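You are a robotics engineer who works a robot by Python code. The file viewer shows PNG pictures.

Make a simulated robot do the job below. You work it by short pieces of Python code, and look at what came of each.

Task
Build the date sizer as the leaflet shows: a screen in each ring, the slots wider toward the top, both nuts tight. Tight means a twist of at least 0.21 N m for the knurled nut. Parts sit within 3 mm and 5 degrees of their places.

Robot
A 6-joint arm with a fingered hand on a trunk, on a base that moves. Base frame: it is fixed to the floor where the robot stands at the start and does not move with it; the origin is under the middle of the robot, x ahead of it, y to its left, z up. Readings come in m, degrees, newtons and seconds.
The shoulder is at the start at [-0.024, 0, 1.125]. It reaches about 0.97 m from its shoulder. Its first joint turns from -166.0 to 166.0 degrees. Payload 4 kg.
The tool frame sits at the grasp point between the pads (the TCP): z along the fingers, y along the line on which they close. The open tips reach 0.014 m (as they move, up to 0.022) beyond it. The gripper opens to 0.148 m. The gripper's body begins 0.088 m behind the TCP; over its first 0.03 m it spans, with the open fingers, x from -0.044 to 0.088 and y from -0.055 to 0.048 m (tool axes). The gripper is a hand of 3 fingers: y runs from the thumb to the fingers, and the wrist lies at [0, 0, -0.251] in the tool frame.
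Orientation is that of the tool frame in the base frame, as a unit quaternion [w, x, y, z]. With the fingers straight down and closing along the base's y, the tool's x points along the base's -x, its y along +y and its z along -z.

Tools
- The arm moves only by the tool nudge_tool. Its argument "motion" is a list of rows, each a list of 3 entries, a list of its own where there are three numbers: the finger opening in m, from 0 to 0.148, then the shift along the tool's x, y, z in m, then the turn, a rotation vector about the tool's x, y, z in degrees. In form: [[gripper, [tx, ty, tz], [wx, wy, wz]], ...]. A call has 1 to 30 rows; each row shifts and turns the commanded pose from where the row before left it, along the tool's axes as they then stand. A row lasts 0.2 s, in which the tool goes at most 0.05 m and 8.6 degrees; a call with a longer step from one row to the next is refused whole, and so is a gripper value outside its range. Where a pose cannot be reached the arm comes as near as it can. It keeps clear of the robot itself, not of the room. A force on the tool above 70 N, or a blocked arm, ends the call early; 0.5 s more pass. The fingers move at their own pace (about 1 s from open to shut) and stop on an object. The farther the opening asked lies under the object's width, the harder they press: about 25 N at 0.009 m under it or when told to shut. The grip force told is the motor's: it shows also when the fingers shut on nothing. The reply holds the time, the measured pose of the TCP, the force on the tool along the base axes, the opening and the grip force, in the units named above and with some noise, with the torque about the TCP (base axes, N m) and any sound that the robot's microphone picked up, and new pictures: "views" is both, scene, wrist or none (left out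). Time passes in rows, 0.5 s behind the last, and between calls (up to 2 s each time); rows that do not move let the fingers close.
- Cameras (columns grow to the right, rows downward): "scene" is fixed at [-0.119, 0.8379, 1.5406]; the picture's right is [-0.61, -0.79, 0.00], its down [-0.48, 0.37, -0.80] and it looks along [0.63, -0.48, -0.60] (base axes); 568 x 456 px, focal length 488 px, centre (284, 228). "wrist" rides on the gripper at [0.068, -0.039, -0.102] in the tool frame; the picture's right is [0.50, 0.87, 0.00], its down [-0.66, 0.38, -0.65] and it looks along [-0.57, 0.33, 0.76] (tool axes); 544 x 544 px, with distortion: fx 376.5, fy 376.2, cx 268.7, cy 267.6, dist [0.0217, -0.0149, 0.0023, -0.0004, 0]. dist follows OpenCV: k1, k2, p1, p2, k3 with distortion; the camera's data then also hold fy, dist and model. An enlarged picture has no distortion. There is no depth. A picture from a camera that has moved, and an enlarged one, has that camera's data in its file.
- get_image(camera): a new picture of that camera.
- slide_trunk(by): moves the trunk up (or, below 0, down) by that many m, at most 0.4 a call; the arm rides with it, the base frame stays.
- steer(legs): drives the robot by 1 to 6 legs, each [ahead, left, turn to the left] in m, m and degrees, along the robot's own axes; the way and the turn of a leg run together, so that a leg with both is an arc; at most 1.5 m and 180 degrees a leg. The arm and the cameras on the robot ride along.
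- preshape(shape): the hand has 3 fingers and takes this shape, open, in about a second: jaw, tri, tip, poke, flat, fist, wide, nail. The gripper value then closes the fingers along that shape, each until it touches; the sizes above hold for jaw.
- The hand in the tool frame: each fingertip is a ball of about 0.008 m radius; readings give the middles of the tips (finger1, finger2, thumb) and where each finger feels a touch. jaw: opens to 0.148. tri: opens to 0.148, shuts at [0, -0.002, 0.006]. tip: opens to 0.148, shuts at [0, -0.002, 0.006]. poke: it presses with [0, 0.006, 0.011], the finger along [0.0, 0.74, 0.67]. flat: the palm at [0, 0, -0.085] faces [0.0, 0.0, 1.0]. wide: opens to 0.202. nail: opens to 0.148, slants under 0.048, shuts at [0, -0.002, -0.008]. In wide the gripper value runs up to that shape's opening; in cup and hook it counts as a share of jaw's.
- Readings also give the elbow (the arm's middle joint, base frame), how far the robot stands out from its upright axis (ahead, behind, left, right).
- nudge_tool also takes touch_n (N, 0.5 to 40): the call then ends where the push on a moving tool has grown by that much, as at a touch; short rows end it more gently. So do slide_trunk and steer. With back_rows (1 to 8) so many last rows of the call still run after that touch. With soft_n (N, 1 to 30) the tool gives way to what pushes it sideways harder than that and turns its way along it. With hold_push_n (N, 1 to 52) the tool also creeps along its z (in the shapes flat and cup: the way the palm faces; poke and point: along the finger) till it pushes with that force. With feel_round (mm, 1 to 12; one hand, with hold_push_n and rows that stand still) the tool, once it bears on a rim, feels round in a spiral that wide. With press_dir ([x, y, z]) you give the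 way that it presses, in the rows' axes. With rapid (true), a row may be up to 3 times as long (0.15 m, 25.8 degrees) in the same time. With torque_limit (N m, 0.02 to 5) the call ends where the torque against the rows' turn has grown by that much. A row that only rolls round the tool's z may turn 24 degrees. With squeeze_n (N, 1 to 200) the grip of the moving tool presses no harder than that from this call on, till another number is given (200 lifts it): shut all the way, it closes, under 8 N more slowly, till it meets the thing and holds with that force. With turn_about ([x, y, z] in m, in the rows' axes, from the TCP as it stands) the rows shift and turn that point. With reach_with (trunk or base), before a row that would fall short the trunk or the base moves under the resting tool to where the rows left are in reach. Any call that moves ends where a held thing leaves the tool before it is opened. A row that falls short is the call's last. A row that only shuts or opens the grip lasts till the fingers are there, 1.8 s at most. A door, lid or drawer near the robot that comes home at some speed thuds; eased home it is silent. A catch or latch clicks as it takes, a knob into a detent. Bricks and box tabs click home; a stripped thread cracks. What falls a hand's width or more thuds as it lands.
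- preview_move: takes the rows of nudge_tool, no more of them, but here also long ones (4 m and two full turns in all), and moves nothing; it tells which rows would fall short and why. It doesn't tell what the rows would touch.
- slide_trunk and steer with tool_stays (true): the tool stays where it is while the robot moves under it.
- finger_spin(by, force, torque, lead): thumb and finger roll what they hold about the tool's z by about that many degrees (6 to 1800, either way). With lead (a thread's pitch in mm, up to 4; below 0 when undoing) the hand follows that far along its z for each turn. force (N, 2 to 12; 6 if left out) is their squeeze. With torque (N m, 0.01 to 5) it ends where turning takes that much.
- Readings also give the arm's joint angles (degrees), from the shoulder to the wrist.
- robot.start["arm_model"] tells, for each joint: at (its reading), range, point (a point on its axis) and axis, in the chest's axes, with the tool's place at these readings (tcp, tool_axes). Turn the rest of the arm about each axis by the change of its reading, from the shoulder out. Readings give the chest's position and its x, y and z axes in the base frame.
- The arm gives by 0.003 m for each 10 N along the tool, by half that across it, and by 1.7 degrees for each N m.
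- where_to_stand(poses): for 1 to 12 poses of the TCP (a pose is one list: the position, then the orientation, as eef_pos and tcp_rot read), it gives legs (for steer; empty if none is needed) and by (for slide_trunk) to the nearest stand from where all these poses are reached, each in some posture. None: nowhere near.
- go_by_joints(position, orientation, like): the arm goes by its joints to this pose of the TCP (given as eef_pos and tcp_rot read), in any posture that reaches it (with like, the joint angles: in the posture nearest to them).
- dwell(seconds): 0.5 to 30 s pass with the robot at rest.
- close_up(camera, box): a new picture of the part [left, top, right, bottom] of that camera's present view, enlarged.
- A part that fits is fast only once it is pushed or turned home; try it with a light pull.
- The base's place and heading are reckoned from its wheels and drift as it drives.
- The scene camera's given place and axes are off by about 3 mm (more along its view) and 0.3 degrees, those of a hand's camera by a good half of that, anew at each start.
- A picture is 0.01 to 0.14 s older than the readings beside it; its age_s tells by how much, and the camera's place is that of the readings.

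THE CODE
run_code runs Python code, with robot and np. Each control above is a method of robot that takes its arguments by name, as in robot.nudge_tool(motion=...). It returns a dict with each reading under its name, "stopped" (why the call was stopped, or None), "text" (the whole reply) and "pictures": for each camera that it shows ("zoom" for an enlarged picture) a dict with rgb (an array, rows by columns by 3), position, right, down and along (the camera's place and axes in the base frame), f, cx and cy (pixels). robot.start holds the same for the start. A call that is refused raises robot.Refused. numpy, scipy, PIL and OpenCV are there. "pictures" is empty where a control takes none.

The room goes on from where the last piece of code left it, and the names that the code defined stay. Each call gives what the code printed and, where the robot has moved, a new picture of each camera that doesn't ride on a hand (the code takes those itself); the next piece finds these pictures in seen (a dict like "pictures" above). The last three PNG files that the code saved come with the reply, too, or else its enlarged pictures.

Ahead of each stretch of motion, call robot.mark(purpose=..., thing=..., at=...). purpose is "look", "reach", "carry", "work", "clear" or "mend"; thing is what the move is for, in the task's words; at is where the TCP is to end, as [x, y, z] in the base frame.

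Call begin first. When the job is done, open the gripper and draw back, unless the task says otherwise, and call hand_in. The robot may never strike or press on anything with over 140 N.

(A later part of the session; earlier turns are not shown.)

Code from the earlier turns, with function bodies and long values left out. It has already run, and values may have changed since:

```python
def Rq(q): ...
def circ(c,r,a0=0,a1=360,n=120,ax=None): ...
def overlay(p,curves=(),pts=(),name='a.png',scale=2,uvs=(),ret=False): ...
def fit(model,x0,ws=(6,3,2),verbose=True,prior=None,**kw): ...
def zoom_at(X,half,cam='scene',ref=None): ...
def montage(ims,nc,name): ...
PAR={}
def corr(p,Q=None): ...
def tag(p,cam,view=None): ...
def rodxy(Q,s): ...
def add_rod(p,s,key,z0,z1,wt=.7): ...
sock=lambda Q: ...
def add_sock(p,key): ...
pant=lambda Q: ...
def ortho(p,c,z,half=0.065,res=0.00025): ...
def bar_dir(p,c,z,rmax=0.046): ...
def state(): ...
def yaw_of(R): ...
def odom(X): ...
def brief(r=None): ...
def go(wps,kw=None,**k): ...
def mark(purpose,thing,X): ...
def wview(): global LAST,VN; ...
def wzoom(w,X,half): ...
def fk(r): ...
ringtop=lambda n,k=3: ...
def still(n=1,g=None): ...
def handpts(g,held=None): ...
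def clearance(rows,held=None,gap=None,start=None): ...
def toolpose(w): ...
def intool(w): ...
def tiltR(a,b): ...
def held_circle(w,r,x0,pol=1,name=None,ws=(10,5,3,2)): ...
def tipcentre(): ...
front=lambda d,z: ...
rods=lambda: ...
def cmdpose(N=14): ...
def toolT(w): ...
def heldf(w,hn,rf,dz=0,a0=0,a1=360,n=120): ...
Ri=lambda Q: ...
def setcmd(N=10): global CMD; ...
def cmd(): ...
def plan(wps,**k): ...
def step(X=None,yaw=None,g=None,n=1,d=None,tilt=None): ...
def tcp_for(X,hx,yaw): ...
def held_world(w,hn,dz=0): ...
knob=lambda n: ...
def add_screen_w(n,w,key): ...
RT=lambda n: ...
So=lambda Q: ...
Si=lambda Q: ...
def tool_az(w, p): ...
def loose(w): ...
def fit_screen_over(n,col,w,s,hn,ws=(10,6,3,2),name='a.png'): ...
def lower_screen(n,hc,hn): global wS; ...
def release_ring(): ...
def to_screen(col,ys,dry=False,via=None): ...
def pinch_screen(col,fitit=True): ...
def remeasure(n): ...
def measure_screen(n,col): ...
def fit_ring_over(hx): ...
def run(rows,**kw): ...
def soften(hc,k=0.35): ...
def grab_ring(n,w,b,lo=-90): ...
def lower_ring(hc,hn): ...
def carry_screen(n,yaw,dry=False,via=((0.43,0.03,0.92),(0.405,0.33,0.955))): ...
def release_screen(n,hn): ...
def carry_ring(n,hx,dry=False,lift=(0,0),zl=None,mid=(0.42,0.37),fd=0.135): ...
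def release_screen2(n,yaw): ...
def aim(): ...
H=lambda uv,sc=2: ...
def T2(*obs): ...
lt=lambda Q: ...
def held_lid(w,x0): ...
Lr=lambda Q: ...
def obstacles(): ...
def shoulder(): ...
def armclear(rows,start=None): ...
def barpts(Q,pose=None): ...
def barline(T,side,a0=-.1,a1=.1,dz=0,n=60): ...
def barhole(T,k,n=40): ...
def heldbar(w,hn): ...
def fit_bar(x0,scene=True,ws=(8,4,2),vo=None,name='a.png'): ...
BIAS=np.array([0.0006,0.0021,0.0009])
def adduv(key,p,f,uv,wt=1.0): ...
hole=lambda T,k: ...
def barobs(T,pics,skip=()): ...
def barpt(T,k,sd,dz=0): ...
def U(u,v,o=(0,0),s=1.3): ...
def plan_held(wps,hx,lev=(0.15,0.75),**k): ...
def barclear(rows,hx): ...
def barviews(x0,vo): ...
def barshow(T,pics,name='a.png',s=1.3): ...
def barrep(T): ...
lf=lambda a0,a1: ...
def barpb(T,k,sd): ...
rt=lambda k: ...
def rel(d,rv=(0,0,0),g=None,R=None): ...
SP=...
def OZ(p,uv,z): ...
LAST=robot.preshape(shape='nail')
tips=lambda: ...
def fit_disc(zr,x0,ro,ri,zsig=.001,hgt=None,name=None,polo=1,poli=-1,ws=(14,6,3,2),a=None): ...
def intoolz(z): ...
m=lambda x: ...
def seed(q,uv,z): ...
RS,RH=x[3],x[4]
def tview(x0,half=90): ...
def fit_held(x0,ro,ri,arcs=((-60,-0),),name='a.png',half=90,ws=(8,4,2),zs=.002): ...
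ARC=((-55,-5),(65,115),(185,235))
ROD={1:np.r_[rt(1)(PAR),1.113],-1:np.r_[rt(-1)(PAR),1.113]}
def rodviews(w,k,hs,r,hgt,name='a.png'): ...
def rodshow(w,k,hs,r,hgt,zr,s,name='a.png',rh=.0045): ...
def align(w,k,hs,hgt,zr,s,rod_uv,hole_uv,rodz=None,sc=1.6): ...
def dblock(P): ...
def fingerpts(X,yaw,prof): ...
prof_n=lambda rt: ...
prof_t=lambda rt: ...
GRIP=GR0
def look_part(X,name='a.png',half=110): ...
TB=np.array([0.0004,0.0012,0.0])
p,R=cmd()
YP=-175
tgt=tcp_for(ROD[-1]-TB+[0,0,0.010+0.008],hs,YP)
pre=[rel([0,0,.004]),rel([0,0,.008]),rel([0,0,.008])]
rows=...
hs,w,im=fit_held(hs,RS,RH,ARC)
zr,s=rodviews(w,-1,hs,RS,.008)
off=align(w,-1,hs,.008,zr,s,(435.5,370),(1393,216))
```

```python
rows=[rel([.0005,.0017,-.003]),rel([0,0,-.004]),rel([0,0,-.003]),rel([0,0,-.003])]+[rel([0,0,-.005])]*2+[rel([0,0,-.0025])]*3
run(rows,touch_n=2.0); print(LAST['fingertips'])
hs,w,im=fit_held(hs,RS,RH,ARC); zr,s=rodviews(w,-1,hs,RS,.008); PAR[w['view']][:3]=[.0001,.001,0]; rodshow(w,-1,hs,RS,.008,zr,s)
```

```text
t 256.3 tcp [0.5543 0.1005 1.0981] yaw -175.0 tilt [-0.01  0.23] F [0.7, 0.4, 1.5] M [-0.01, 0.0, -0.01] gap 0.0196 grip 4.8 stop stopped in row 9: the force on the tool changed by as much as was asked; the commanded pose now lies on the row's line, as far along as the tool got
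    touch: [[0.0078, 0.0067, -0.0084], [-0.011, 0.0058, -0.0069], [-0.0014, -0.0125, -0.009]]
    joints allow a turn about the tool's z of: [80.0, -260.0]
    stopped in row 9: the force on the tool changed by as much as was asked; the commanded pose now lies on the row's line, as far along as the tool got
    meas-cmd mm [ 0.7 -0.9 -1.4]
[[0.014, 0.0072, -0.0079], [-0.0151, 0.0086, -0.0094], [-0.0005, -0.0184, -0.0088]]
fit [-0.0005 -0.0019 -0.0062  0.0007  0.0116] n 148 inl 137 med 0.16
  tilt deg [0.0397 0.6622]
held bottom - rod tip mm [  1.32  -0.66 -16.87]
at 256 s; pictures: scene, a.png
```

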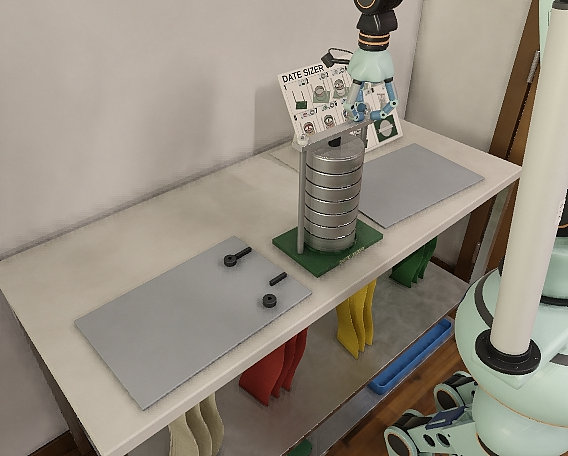

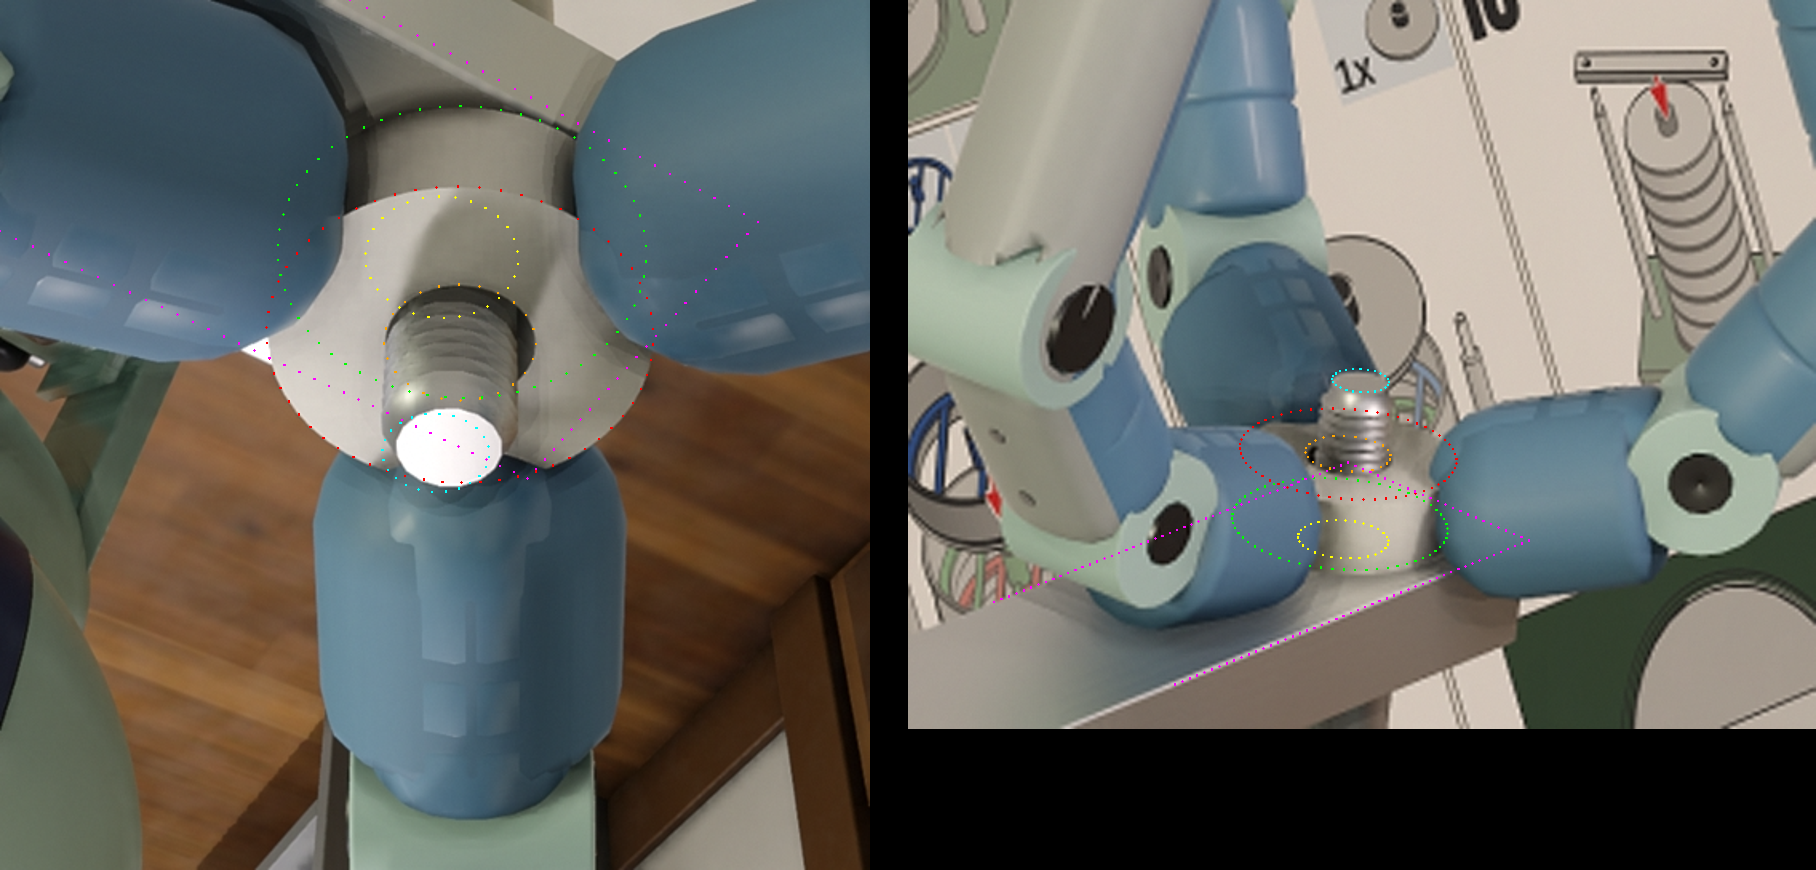

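```python
p,R=cmd(); X=SP['n2']; YS=-161
tgt=tcp_for(np.r_[X[:2]-BIAS[:2],0.840],[0.0002,-0.0012,0],YS)
GR0=GRIP; GRIP=0.042
rows=plan([(np.r_[p[:2],1.155],yaw_of(R),0.042),((0.607,0.385,1.155),None,0.042),(np.r_[tgt[:2],0.95],YS,0.042),(tgt,YS,0.042)],blend=[0.028,0.07,0.05],vend=0.008); GRIP=GR0
print(len(rows),clearance(rows[2:],gap=.06,start=(p+[0,0,-rows[0][1][2]-rows[1][1][2]],R)),armclear(rows),robot.preview_move(motion=rows)['text'],tgt)
assert armclear(rows)>0.02
mark('clear','spacer',p+[0,0,.04])
run(still(1,0.042))
mark('reach','knurled nut',np.r_[tgt[:2],0.808])
run(rows); print(LAST['fingertips'])
w,zr,q,x0,p,R=look_part(X); print(x0)
s=tag(zoom_at(np.r_[PAR['base'][:2],1.09],36),'scene')
montage([overlay(q,[circ(x0,.015,n=60),circ(x0,.0043,n=30)],scale=1.6,ret=True),overlay(corr(s),[],scale=1.6,ret=True)],2,'a.png')
```

```text
19 {'rodL': 0.028, 'rodR': 0.021, 'knob': 0.047, 'topbar': 0.026} 0.054 every row is in reach
fingertips at the last pose, as now bent (base frame): [[0.629, 0.422, 0.849], [0.602, 0.412, 0.849], [0.608, 0.441, 0.849]] [0.6163 0.4258 0.84  ]
t 257.6 tcp [0.5542 0.1005 1.0984] yaw -175.0 tilt [0.1  0.23] F [0.0, 0.2, 2.0] M [0.06, 0.03, 0.01] gap 0.0456 grip 0.0 stop None
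    mean force: [0.12, -0.18, 1.48]
    touch: [-, -, [0.0008, -0.0288, 0.0]]
    joints allow a turn about the tool's z of: [80.0, -260.0]
    meas-cmd mm [ 0.6 -0.9 -1.1]
t 261.8 tcp [0.6163 0.4256 0.8386] yaw -161.2 tilt [-0.32 -0.17] F [-0.6, 0.4, -0.6] M [0.0, -0.03, -0.01] gap 0.0415 grip 0.0 stop None
    joints allow a turn about the tool's z of: [60.0, -280.0]
    meas-cmd mm [-0.  -0.2 -1.4]
[[0.0253, 0.0139, -0.0083], [-0.0254, 0.0146, -0.0075], [-0.0003, -0.0291, -0.0084]]
[-0.0001 -0.0041  0.017 ]
at 262 s; pictures: scene, a.png
```

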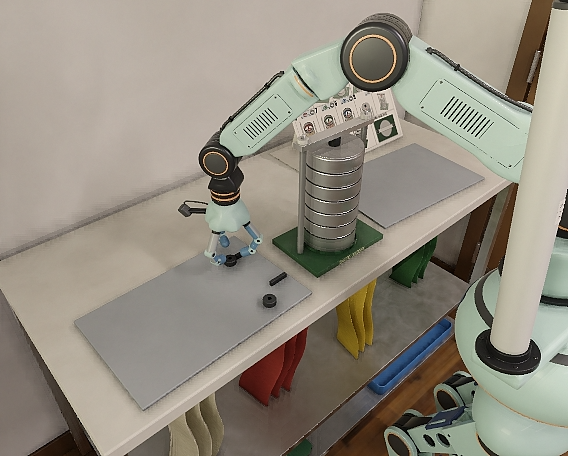

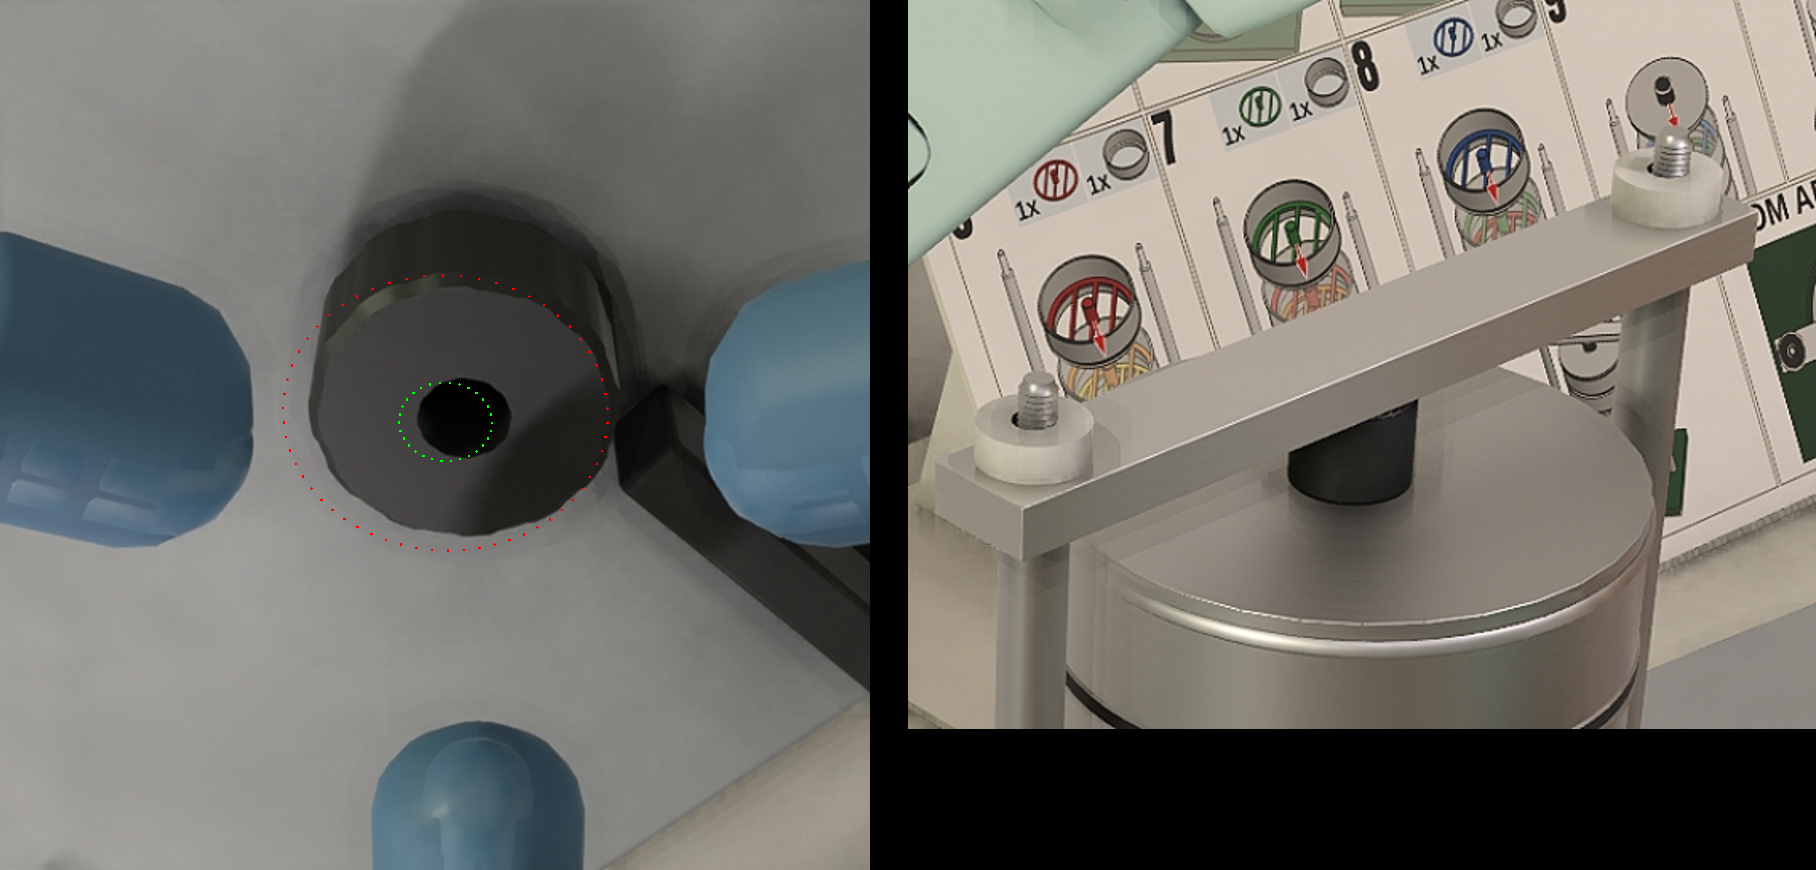

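```python
x1=seed(q,U(464,418,s=1.6),x0[2]-0.0005)
mn=lambda x:[(q,circ(x[:3],x[3],n=120),0),(q,circ(x[:3],x[4],n=50),0)]
x,E=fit(mn,np.r_[x1,.0135,.0043],ws=(4,3,2),prior=lambda x:np.array([(x[2]-x1[2])/.0005]),thr=1.0)
RN,RNH=x[3],x[4]
print('nut - centre world',R@np.r_[x[:2]-[0.0,-0.0008],0])
overlay(q,[c_[1] for c_ in mn(x)]+[circ(x[:3]+[0,0,.001],.0143,n=60),circ(x[:3]+[0,0,.014],.0143,n=60)],name='a.png',scale=1.6)
```

```text
fit [ 0.0014 -0.0029  0.0165  0.0135  0.0043] n 150 inl 99 med 0.35
nut - centre world [ 0.0006  0.0025 -0.    ]
at 262 s; pictures: a.png
```

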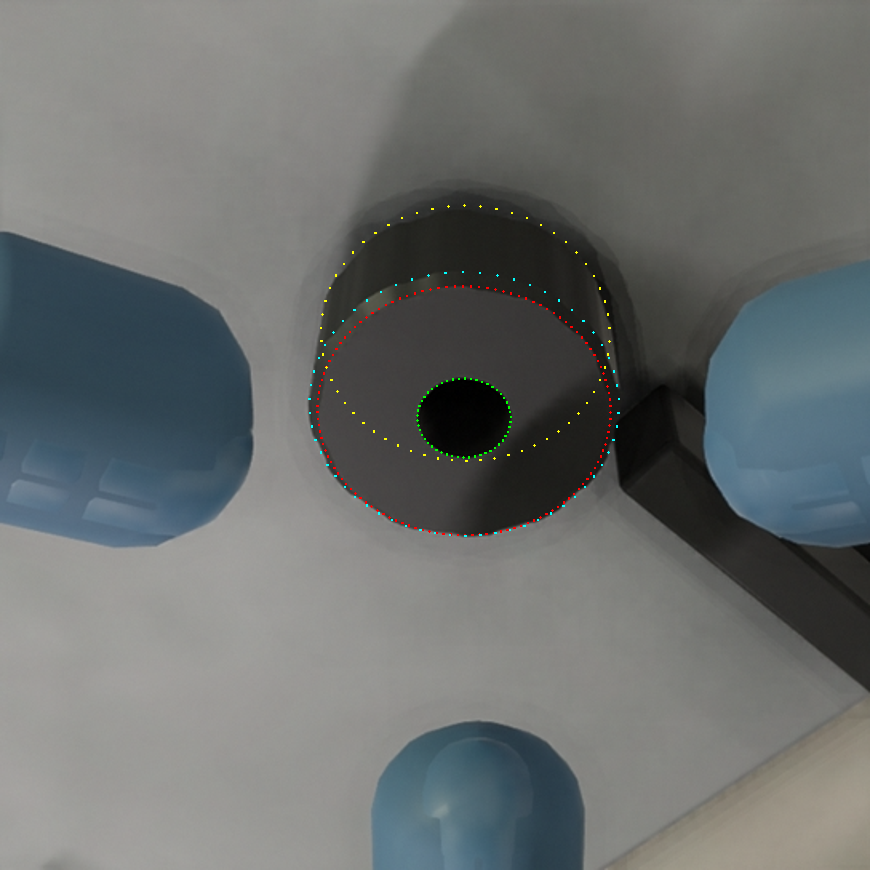

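```python
dz=cmd()[0][2]-0.8088
rows=[rel([.0003,.0012,-.005]),rel([.0003,.0011,-.005])]+[rel([0,0,-(dz-.013)/4])]*4+[rel([0,0,-.003])]
run(rows,touch_n=3.0); print(LAST['fingertips'])
if state()[0][2]<0.812:
    run(still(3,0.0),squeeze_n=10); print(LAST['fingertips'])
w,zr,q=tview([0,0,-0.012],110); p,R=toolT(w)(PAR)
x0=np.r_[0.000,-0.001,p[2]-0.8228]
s=tag(zoom_at(X,18),'scene')
montage([overlay(q,[circ(x0,RN,n=60),circ(x0,RNH,n=30)],scale=1.6,ret=True),overlay(corr(s),[],scale=1.6,ret=True)],2,'a.png'); print(x0)
```

```text
t 263.7 tcp [0.6178 0.4275 0.8077] yaw -161.2 tilt [-0.32 -0.17] F [-0.1, -0.5, 1.0] M [-0.01, -0.02, -0.01] gap 0.0415 grip 0.0 stop None
    touch: [-, [-0.0211, 0.0107, 0.0015], -]
    joints allow a turn about the tool's z of: [60.0, -280.0]
    meas-cmd mm [ 0.9 -0.6 -1.1]
[[0.0253, 0.0139, -0.0083], [-0.0254, 0.0146, -0.0075], [-0.0003, -0.0291, -0.0084]]
t 265.6 tcp [0.6177 0.4276 0.8075] yaw -161.2 tilt [-0.32 -0.17] F [-0.3, 0.2, -0.5] M [-0.04, -0.02, -0.01] gap 0.025 grip 10.4 stop None
    mean force: [-0.12, 0.05, -0.14]
    touch: [[0.0119, 0.0055, -0.0095], [-0.0116, 0.0042, -0.0084], [0.0005, -0.0152, -0.0095]]
    joints allow a turn about the tool's z of: [60.0, -280.0]
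    meas-cmd mm [ 0.8 -0.5 -1.3]
[[0.0169, 0.0094, -0.0088], [-0.0167, 0.0097, -0.0088], [-0.0001, -0.0205, -0.009]]
[ 0.     -0.001  -0.0143]
at 266 s; pictures: scene, a.png
```

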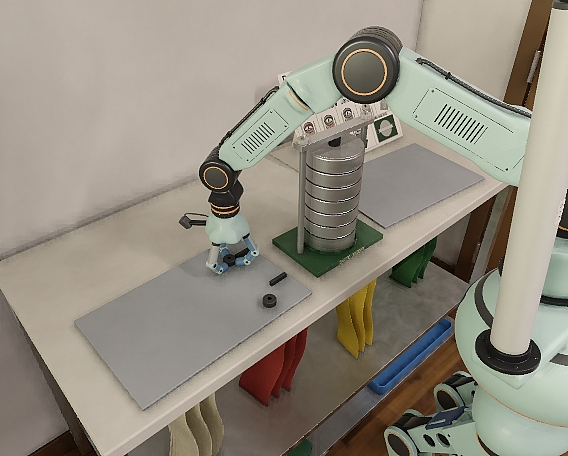

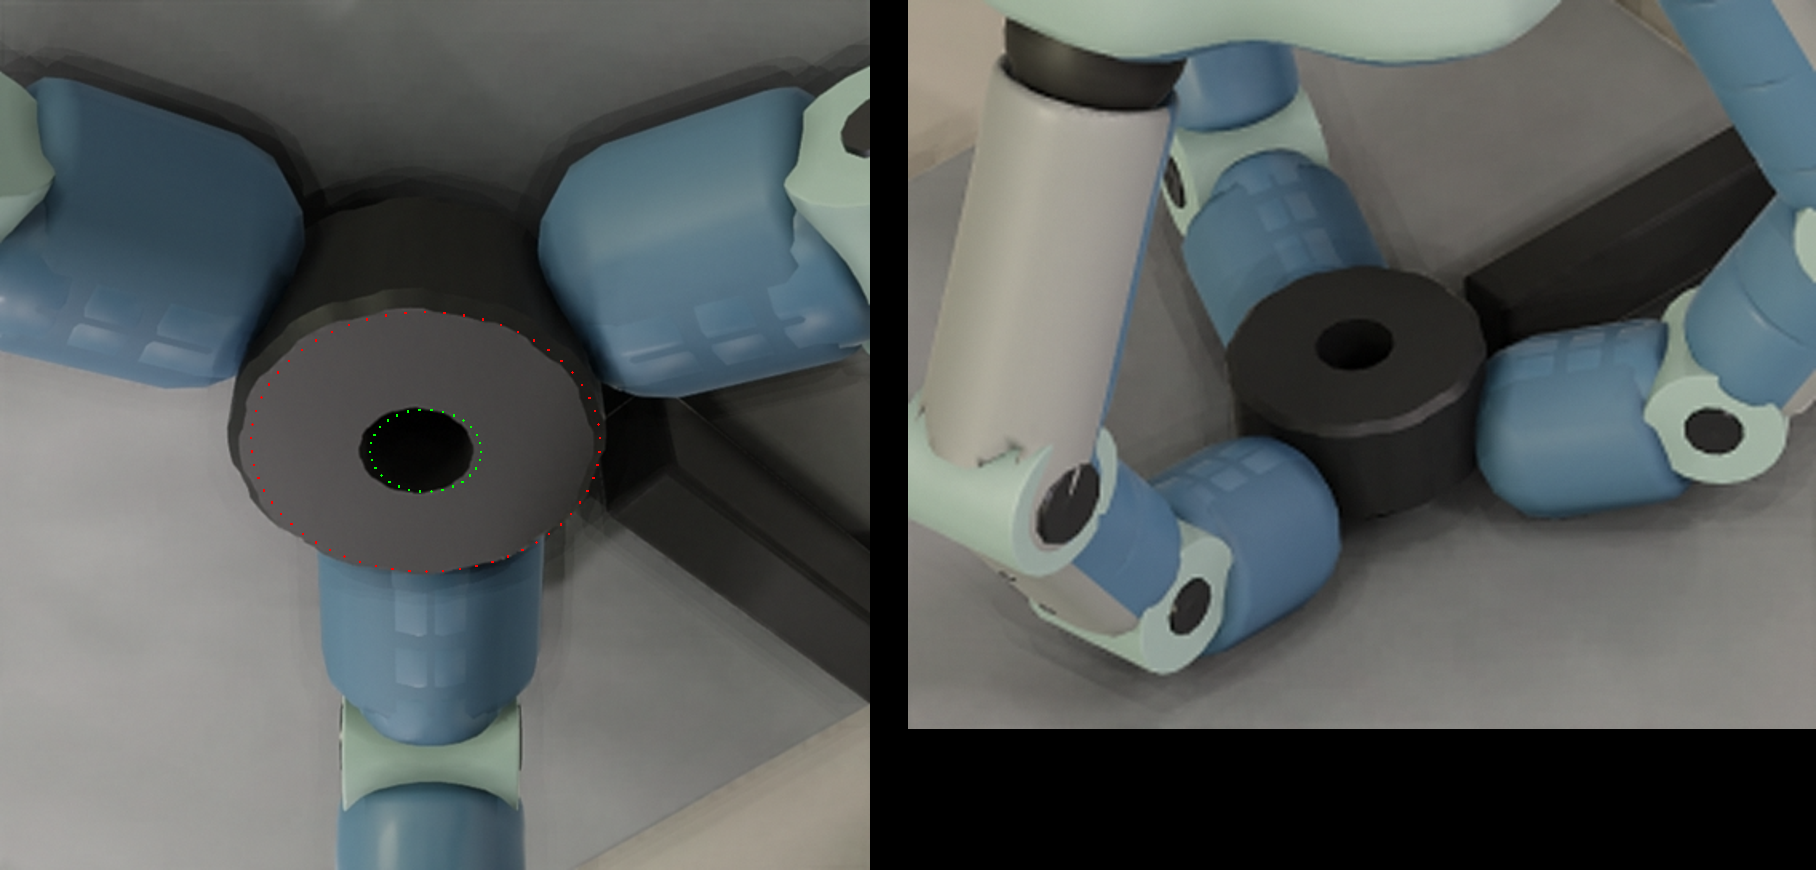

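```python
def fit_nut(x0,half=110,ws=(10,5,3,2),zs=.002):
    w,zr,q=tview(x0,half)
    def mm(x):
        ax=tiltR(x[3],x[4]); return [(q,circ(x[:3],RNH,n=80,ax=ax),0),(q,circ(x[:3],RN,n=200,ax=ax),0)]
    x,E=fit(mm,x0,ws=ws,prior=lambda x:np.r_[(x[2]-x0[2])/zs,x[3:5]/.2],thr=1.0); print('  tilt deg',np.degrees(x[3:5]))
    ax=tiltR(x[3],x[4])
    im=overlay(q,[c_[1] for c_ in mm(x)]+[circ(x[:3]+ax[:,2]*.0135,.0143,n=40,ax=ax)],scale=1.6,ret=True)
    return x,w,im
hn_,w,im=fit_nut(np.array([-0.0002,-0.0015,-0.015,0,0])); im.save('b.png')
TB=np.array([0.0002,0.0012,-0.0004])
p,R=cmd(); YP=-170
tgt=tcp_for(ROD[1]-TB+[0,0,0.011+0.018],hn_,YP)
mark('carry','knurled nut',tgt-[0,0,.013])
pre=[rel([0,0,.004]),rel([0,0,.008])]
rows=pre+plan([(p+[-0.004,0.0,0.14],None,0.0),((0.58,0.365,1.172),None,0.0),(np.r_[tgt[:2],1.17],YP,0.0),(tgt,YP,0.0)],blend=[0.07,0.05,0.025],vend=0.007,acc=0.017,start=(p+[0,0,.012],R))
print(len(rows),clearance(rows,held=(.0145,.003),gap=.05),armclear(rows),robot.preview_move(motion=rows)['text'],tgt)
assert armclear(rows)>0.02 and abs(hn_[2]+.015)<.002 and np.linalg.norm(hn_[:2])<.003
run(rows); print(LAST['fingertips'])
hn_,w,im=fit_nut(hn_); zr,s=rodviews(w,1,hn_,RN,.018); rodshow(w,1,hn_,RN,.018,zr,s,rh=RNH)
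```

```text
fit [ 0.0008 -0.0023 -0.0157 -0.0088 -0.0037] n 257 inl 179 med 0.33
  tilt deg [-0.5028 -0.2101]
18 {'rodL': 0.01, 'tower': 0.049, 'topbar': 0.017} 0.042 every row is in reach
fingertips at the last pose, as now bent (base frame): [[0.561, 0.271, 1.135], [0.528, 0.265, 1.135], [0.539, 0.297, 1.135]] [0.5449 0.2787 1.1267]
t 269.6 tcp [0.5445 0.2767 1.1272] yaw -169.9 tilt [-0.22 -0.13] F [0.8, -0.1, -0.3] M [0.02, -0.01, 0.01] gap 0.0245 grip 10.2 stop None
    touch: [[0.013, 0.0049, -0.0085], [-0.0124, 0.0036, -0.0088], [0.0002, -0.0154, -0.0092]]
    joints allow a turn about the tool's z of: [60.0, -280.0]
    meas-cmd mm [-0.5 -2.   0.5]
[[0.0169, 0.0094, -0.0088], [-0.0156, 0.0074, -0.0086], [-0.0001, -0.0205, -0.009]]
fit [ 0.0007 -0.0029 -0.0155 -0.0199  0.0161] n 246 inl 169 med 0.38
  tilt deg [-1.1387  0.9202]
held bottom - rod tip mm [ 1.47 -1.41 10.7 ]
at 270 s; pictures: scene, b.png, a.png
```

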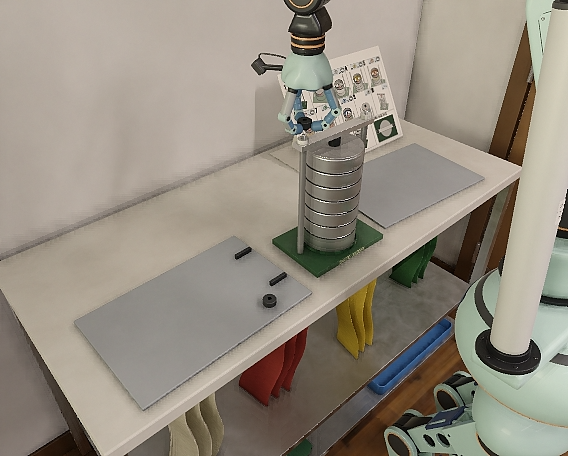

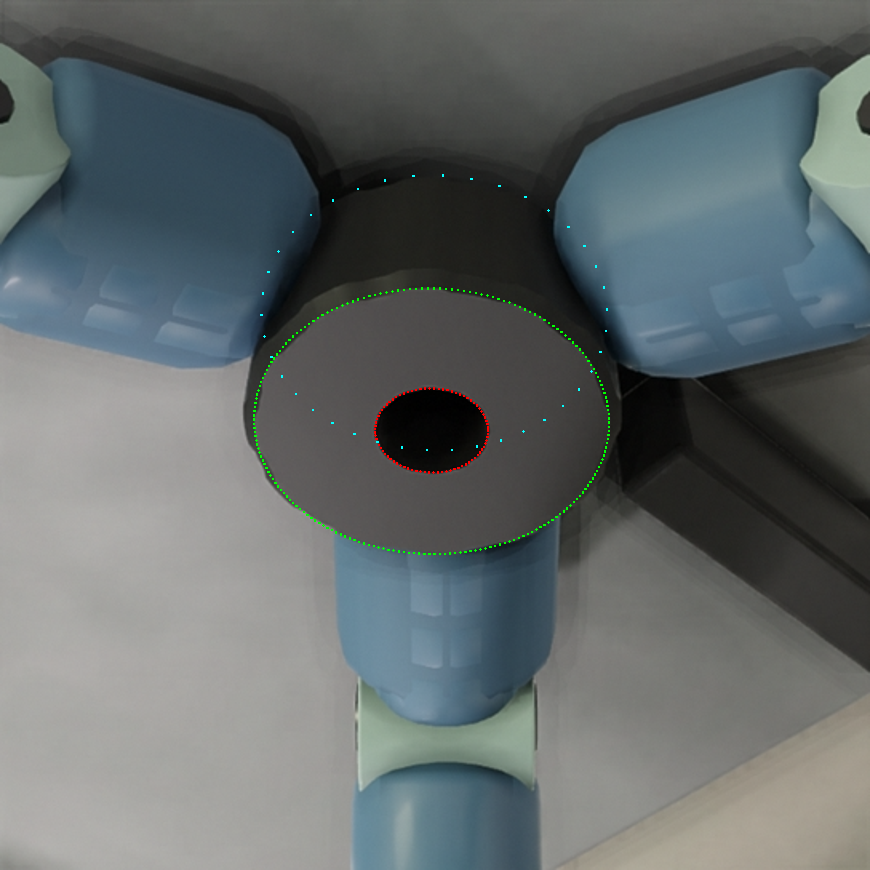

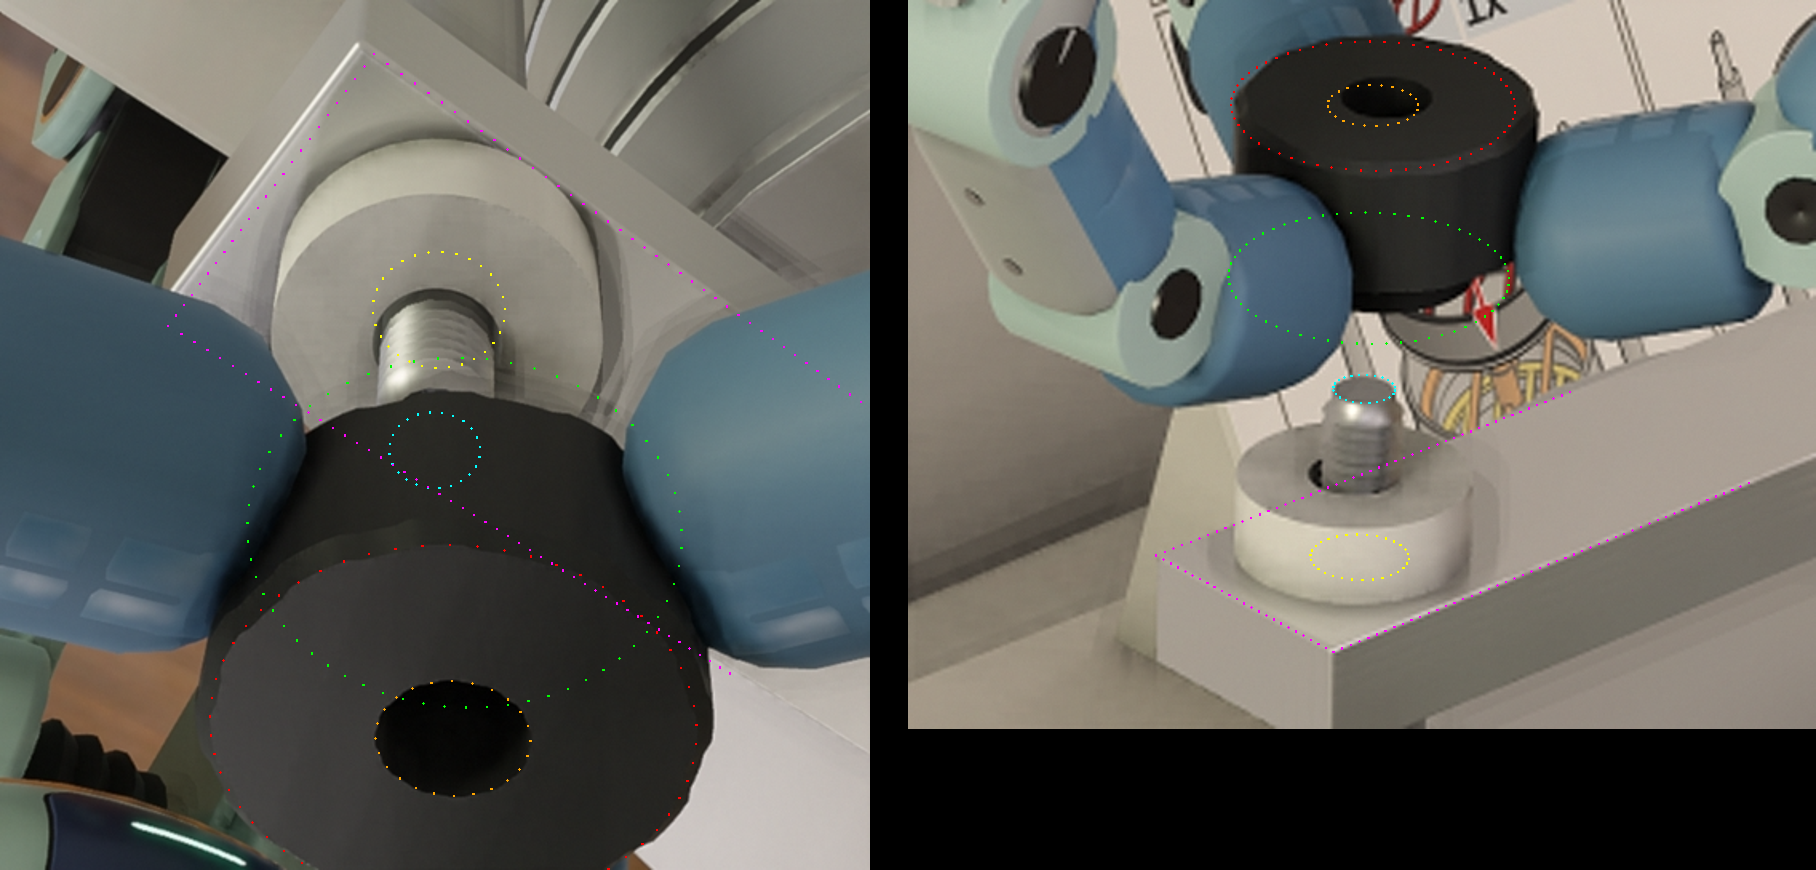

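```python
off=align(w,1,hn_,.018,zr,s,(436,370),(1386,97)); print(off*1000); rodshow(w,1,hn_,RN,.018,zr,s,rh=RNH)
p,R=toolT(w)(PAR); ax=R@tiltR(hn_[3],hn_[4]); print('axis tilt world deg',np.degrees(ax[:2,2]))
```

```text
view mm [-0.68  0.42  0.56] rz [1.1059] hz [0.]
[ 0.5605 -2.2141 11.6621]
held bottom - rod tip mm [ 0.57 -2.21 11.68]
axis tilt world deg [ 1.1499 -1.1676]
at 270 s; pictures: a.png
```

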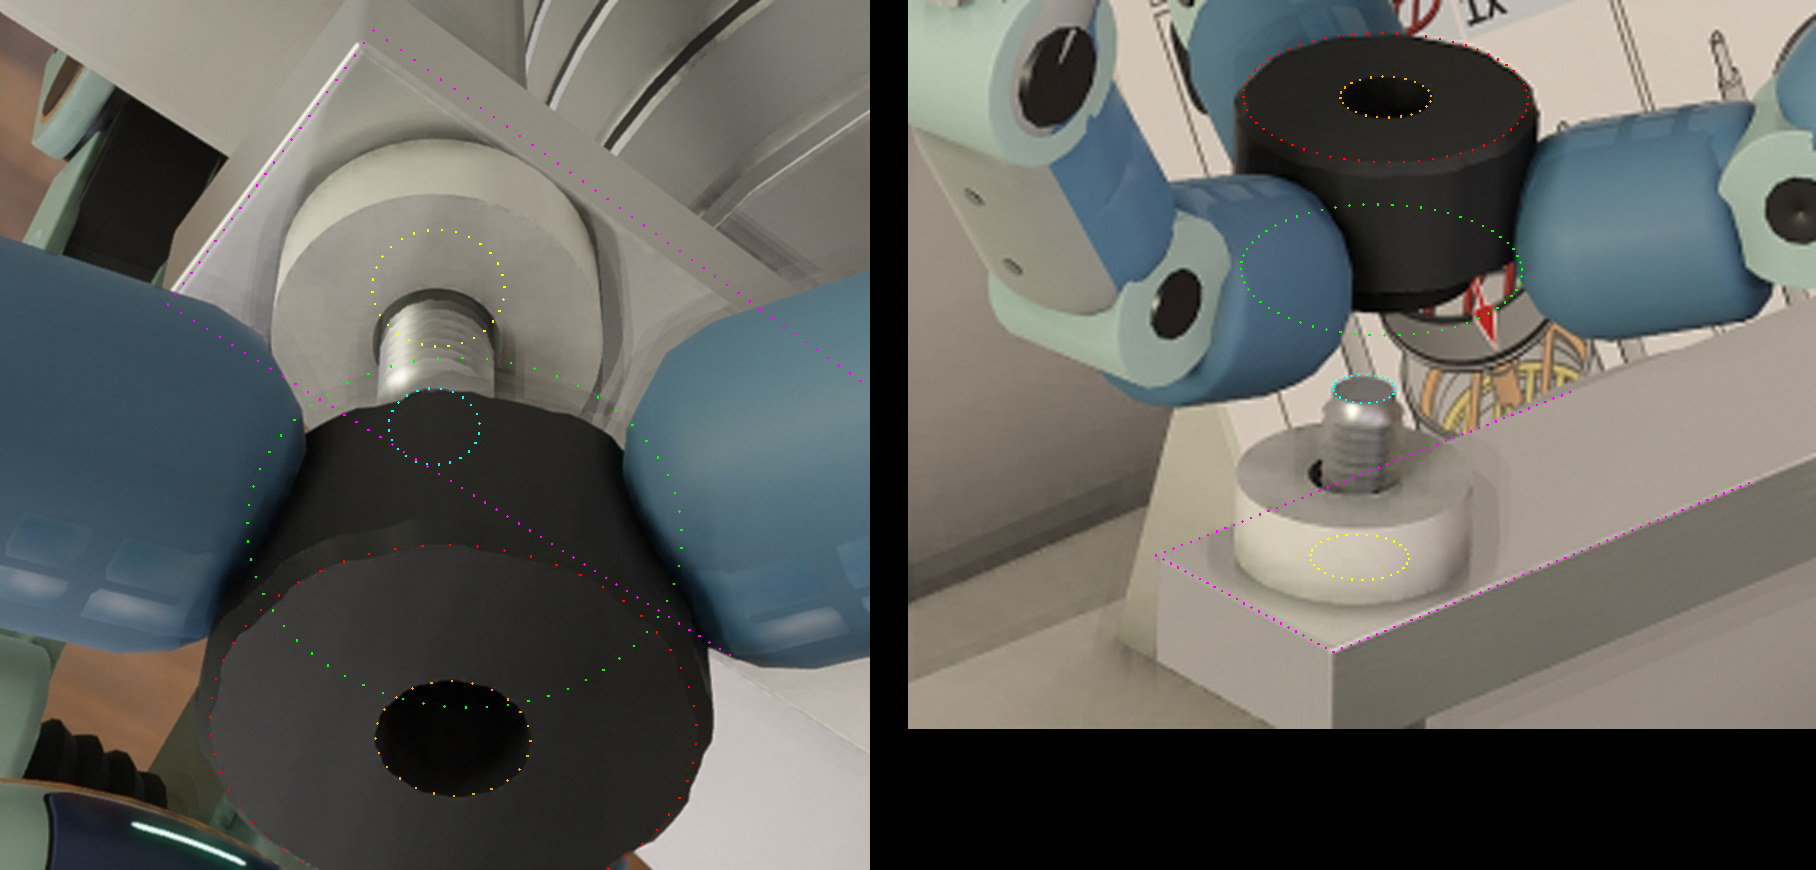

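```python
print('true-cmd mm',(toolT(w)(PAR)[0]-cmd()[0])*1000, 'pic-cmd',(toolpose(w)[0]-cmd()[0])*1000)
print(np.round(np.array([toolpose(wview())[0]-cmd()[0] for _ in range(8)])*1000,2))
```

```text
true-cmd mm [ 0.6664 -1.2117  0.4947] pic-cmd [ 1.3706 -1.6183 -0.084 ]
[[ 1.37 -1.62 -0.08]
 [ 1.37 -1.62 -0.08]
 [ 1.37 -1.62 -0.08]
 [ 1.37 -1.62 -0.08]
 [ 1.37 -1.62 -0.08]
 [ 1.37 -1.62 -0.08]
 [ 1.37 -1.62 -0.08]
 [ 1.37 -1.62 -0.08]]
at 270 s; pictures: none, as the robot has not moved
```

```python
rows=[rel([-.0005,.0013,-.004]),rel([0,0,-.004])]+[rel([0,0,-.002])]*5
run(rows,touch_n=2.0); print(LAST['fingertips'])
hn_,w,im=fit_nut(hn_); zr,s=rodviews(w,1,hn_,RN,.018); PAR[w['view']][:3]=[0,.0008,0]; rodshow(w,1,hn_,RN,.018,zr,s,rh=RNH)
```

```text
t 271.6 tcp [0.5444 0.2806 1.112 ] yaw -169.9 tilt [-0.11 -0.01] F [-0.4, 0.7, 0.8] M [0.02, -0.01, 0.05] gap 0.0244 grip 10.0 stop stopped in row 7: the force on the tool changed by as much as was asked; the commanded pose now lies on the row's line, as far along as the tool got
    touch: [[0.0133, 0.0048, -0.0088], [-0.0113, 0.0049, -0.0092], [-0.0001, -0.0151, -0.0083]]
    joints allow a turn about the tool's z of: [60.0, -280.0]
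    stopped in row 7: the force on the tool changed by as much as was asked; the commanded pose now lies on the row's line, as far along as the tool got
    meas-cmd mm [0.2 1.  0.4]
[[0.0169, 0.0094, -0.0088], [-0.0156, 0.0074, -0.0086], [-0.0001, -0.0205, -0.009]]
fit [ 0.0008 -0.0028 -0.0155  0.0059  0.0005] n 242 inl 164 med 0.4
  tilt deg [0.3379 0.026 ]
held bottom - rod tip mm [ 0.67 -0.21 -3.  ]
at 272 s; pictures: scene, a.png
```

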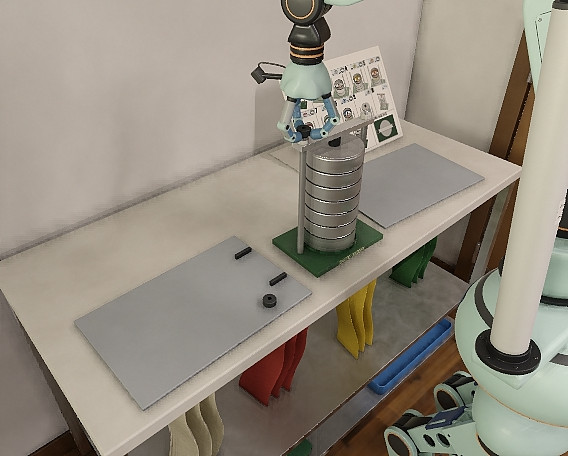

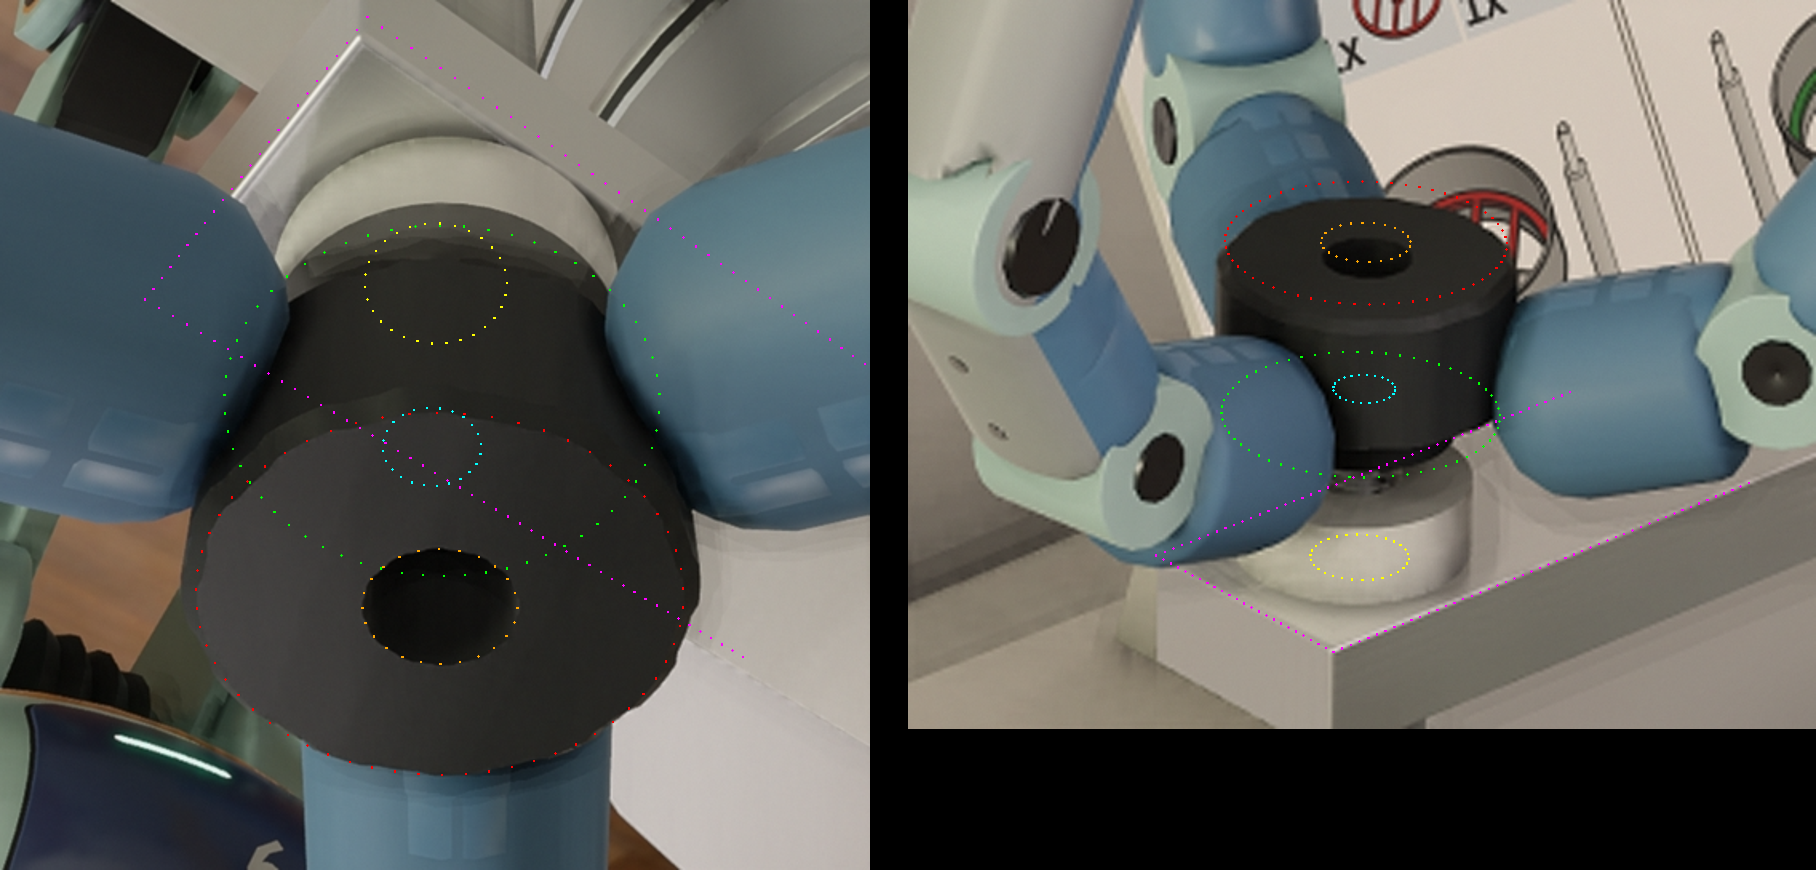

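```python
def nut_z(k,z0,name=None,verbose=True):
    """height of the nut's top from the scene camera (nut on the rod's axis)"""
    s=tag(zoom_at(ROD[k]+[0,0,0.004],18),'scene'); pc=corr(s)
    mm=lambda x:[(pc,circ(np.r_[ROD[k][:2]+x[1]*np.array([.67,.74]),x[0]],RNH,n=60),0)]
    x,E=fit(mm,[z0,0],ws=(12,6,3,2),thr=0.8,verbose=False)
    im=overlay(pc,[mm(x)[0][1],circ(np.r_[ROD[k][:2],x[0]],RN,n=60),circ(np.r_[ROD[k][:2],x[0]-.018],.0095,100,190,n=20),circ(np.r_[ROD[k][:2],1.103],.0095,100,190,n=20)],scale=1.6,ret=True)
    if verbose: print('nut top z %.4f lateral %.2f mm'%(x[0],x[1]*1000))
    return x[0],im
z0,im0=nut_z(1,1.1268)
mark('work','knurled nut',state()[0]-[0,0,.006])
LAST=robot.finger_spin(by=360,force=6,torque=0.1,lead=1.25); print(LAST['text']); GRIP=LAST['finger_gap']; setcmd()
z1_,im1=nut_z(1,z0-0.001); montage([im0,im1],2,'a.png')
```

```text
nut top z 1.1267 lateral 0.05 mm
time: 297.4
eef_pos: [0.5428, 0.2798, 1.1096]
tcp_rot: [0.0, 0.996, 0.085, 0.001]
contact_force: [0.2, 0.5, -0.6]
mean force: [-0.04, -0.07, 0.11]
moment: [0.02, 0.0, 0.04]
finger_gap: 0.035
grasp_force: 0.0
shape: nail
fingertips: [[0.0222, 0.0134, -0.0076], [-0.0225, 0.0136, -0.0083], [-0.0005, -0.0258, -0.0083]]
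joint angles: [-27.1, 9.2, 0.0, 99.5, -3.8, 64.6, 108.6]
elbow: [0.249, 0.1239, 1.4748]
trunk travel left (down, up): [-0.275, 0.042]
robot x, y, heading: [0.1432, 0.0817, -0.1]
stands out: [0.486, 0.278, 0.339, 0.26]
chest position: [0.0877, 0.0831, 1.1303]
chest axes: [[0.9912, -0.0045, -0.1322], [0.0045, 1.0, 0.0], [0.1322, -0.0006, 0.9912]]
fingers rolled: 360.0
strokes: 3
nut top z 1.1255 lateral 0.02 mm
at 297 s; pictures: scene, a.png
```

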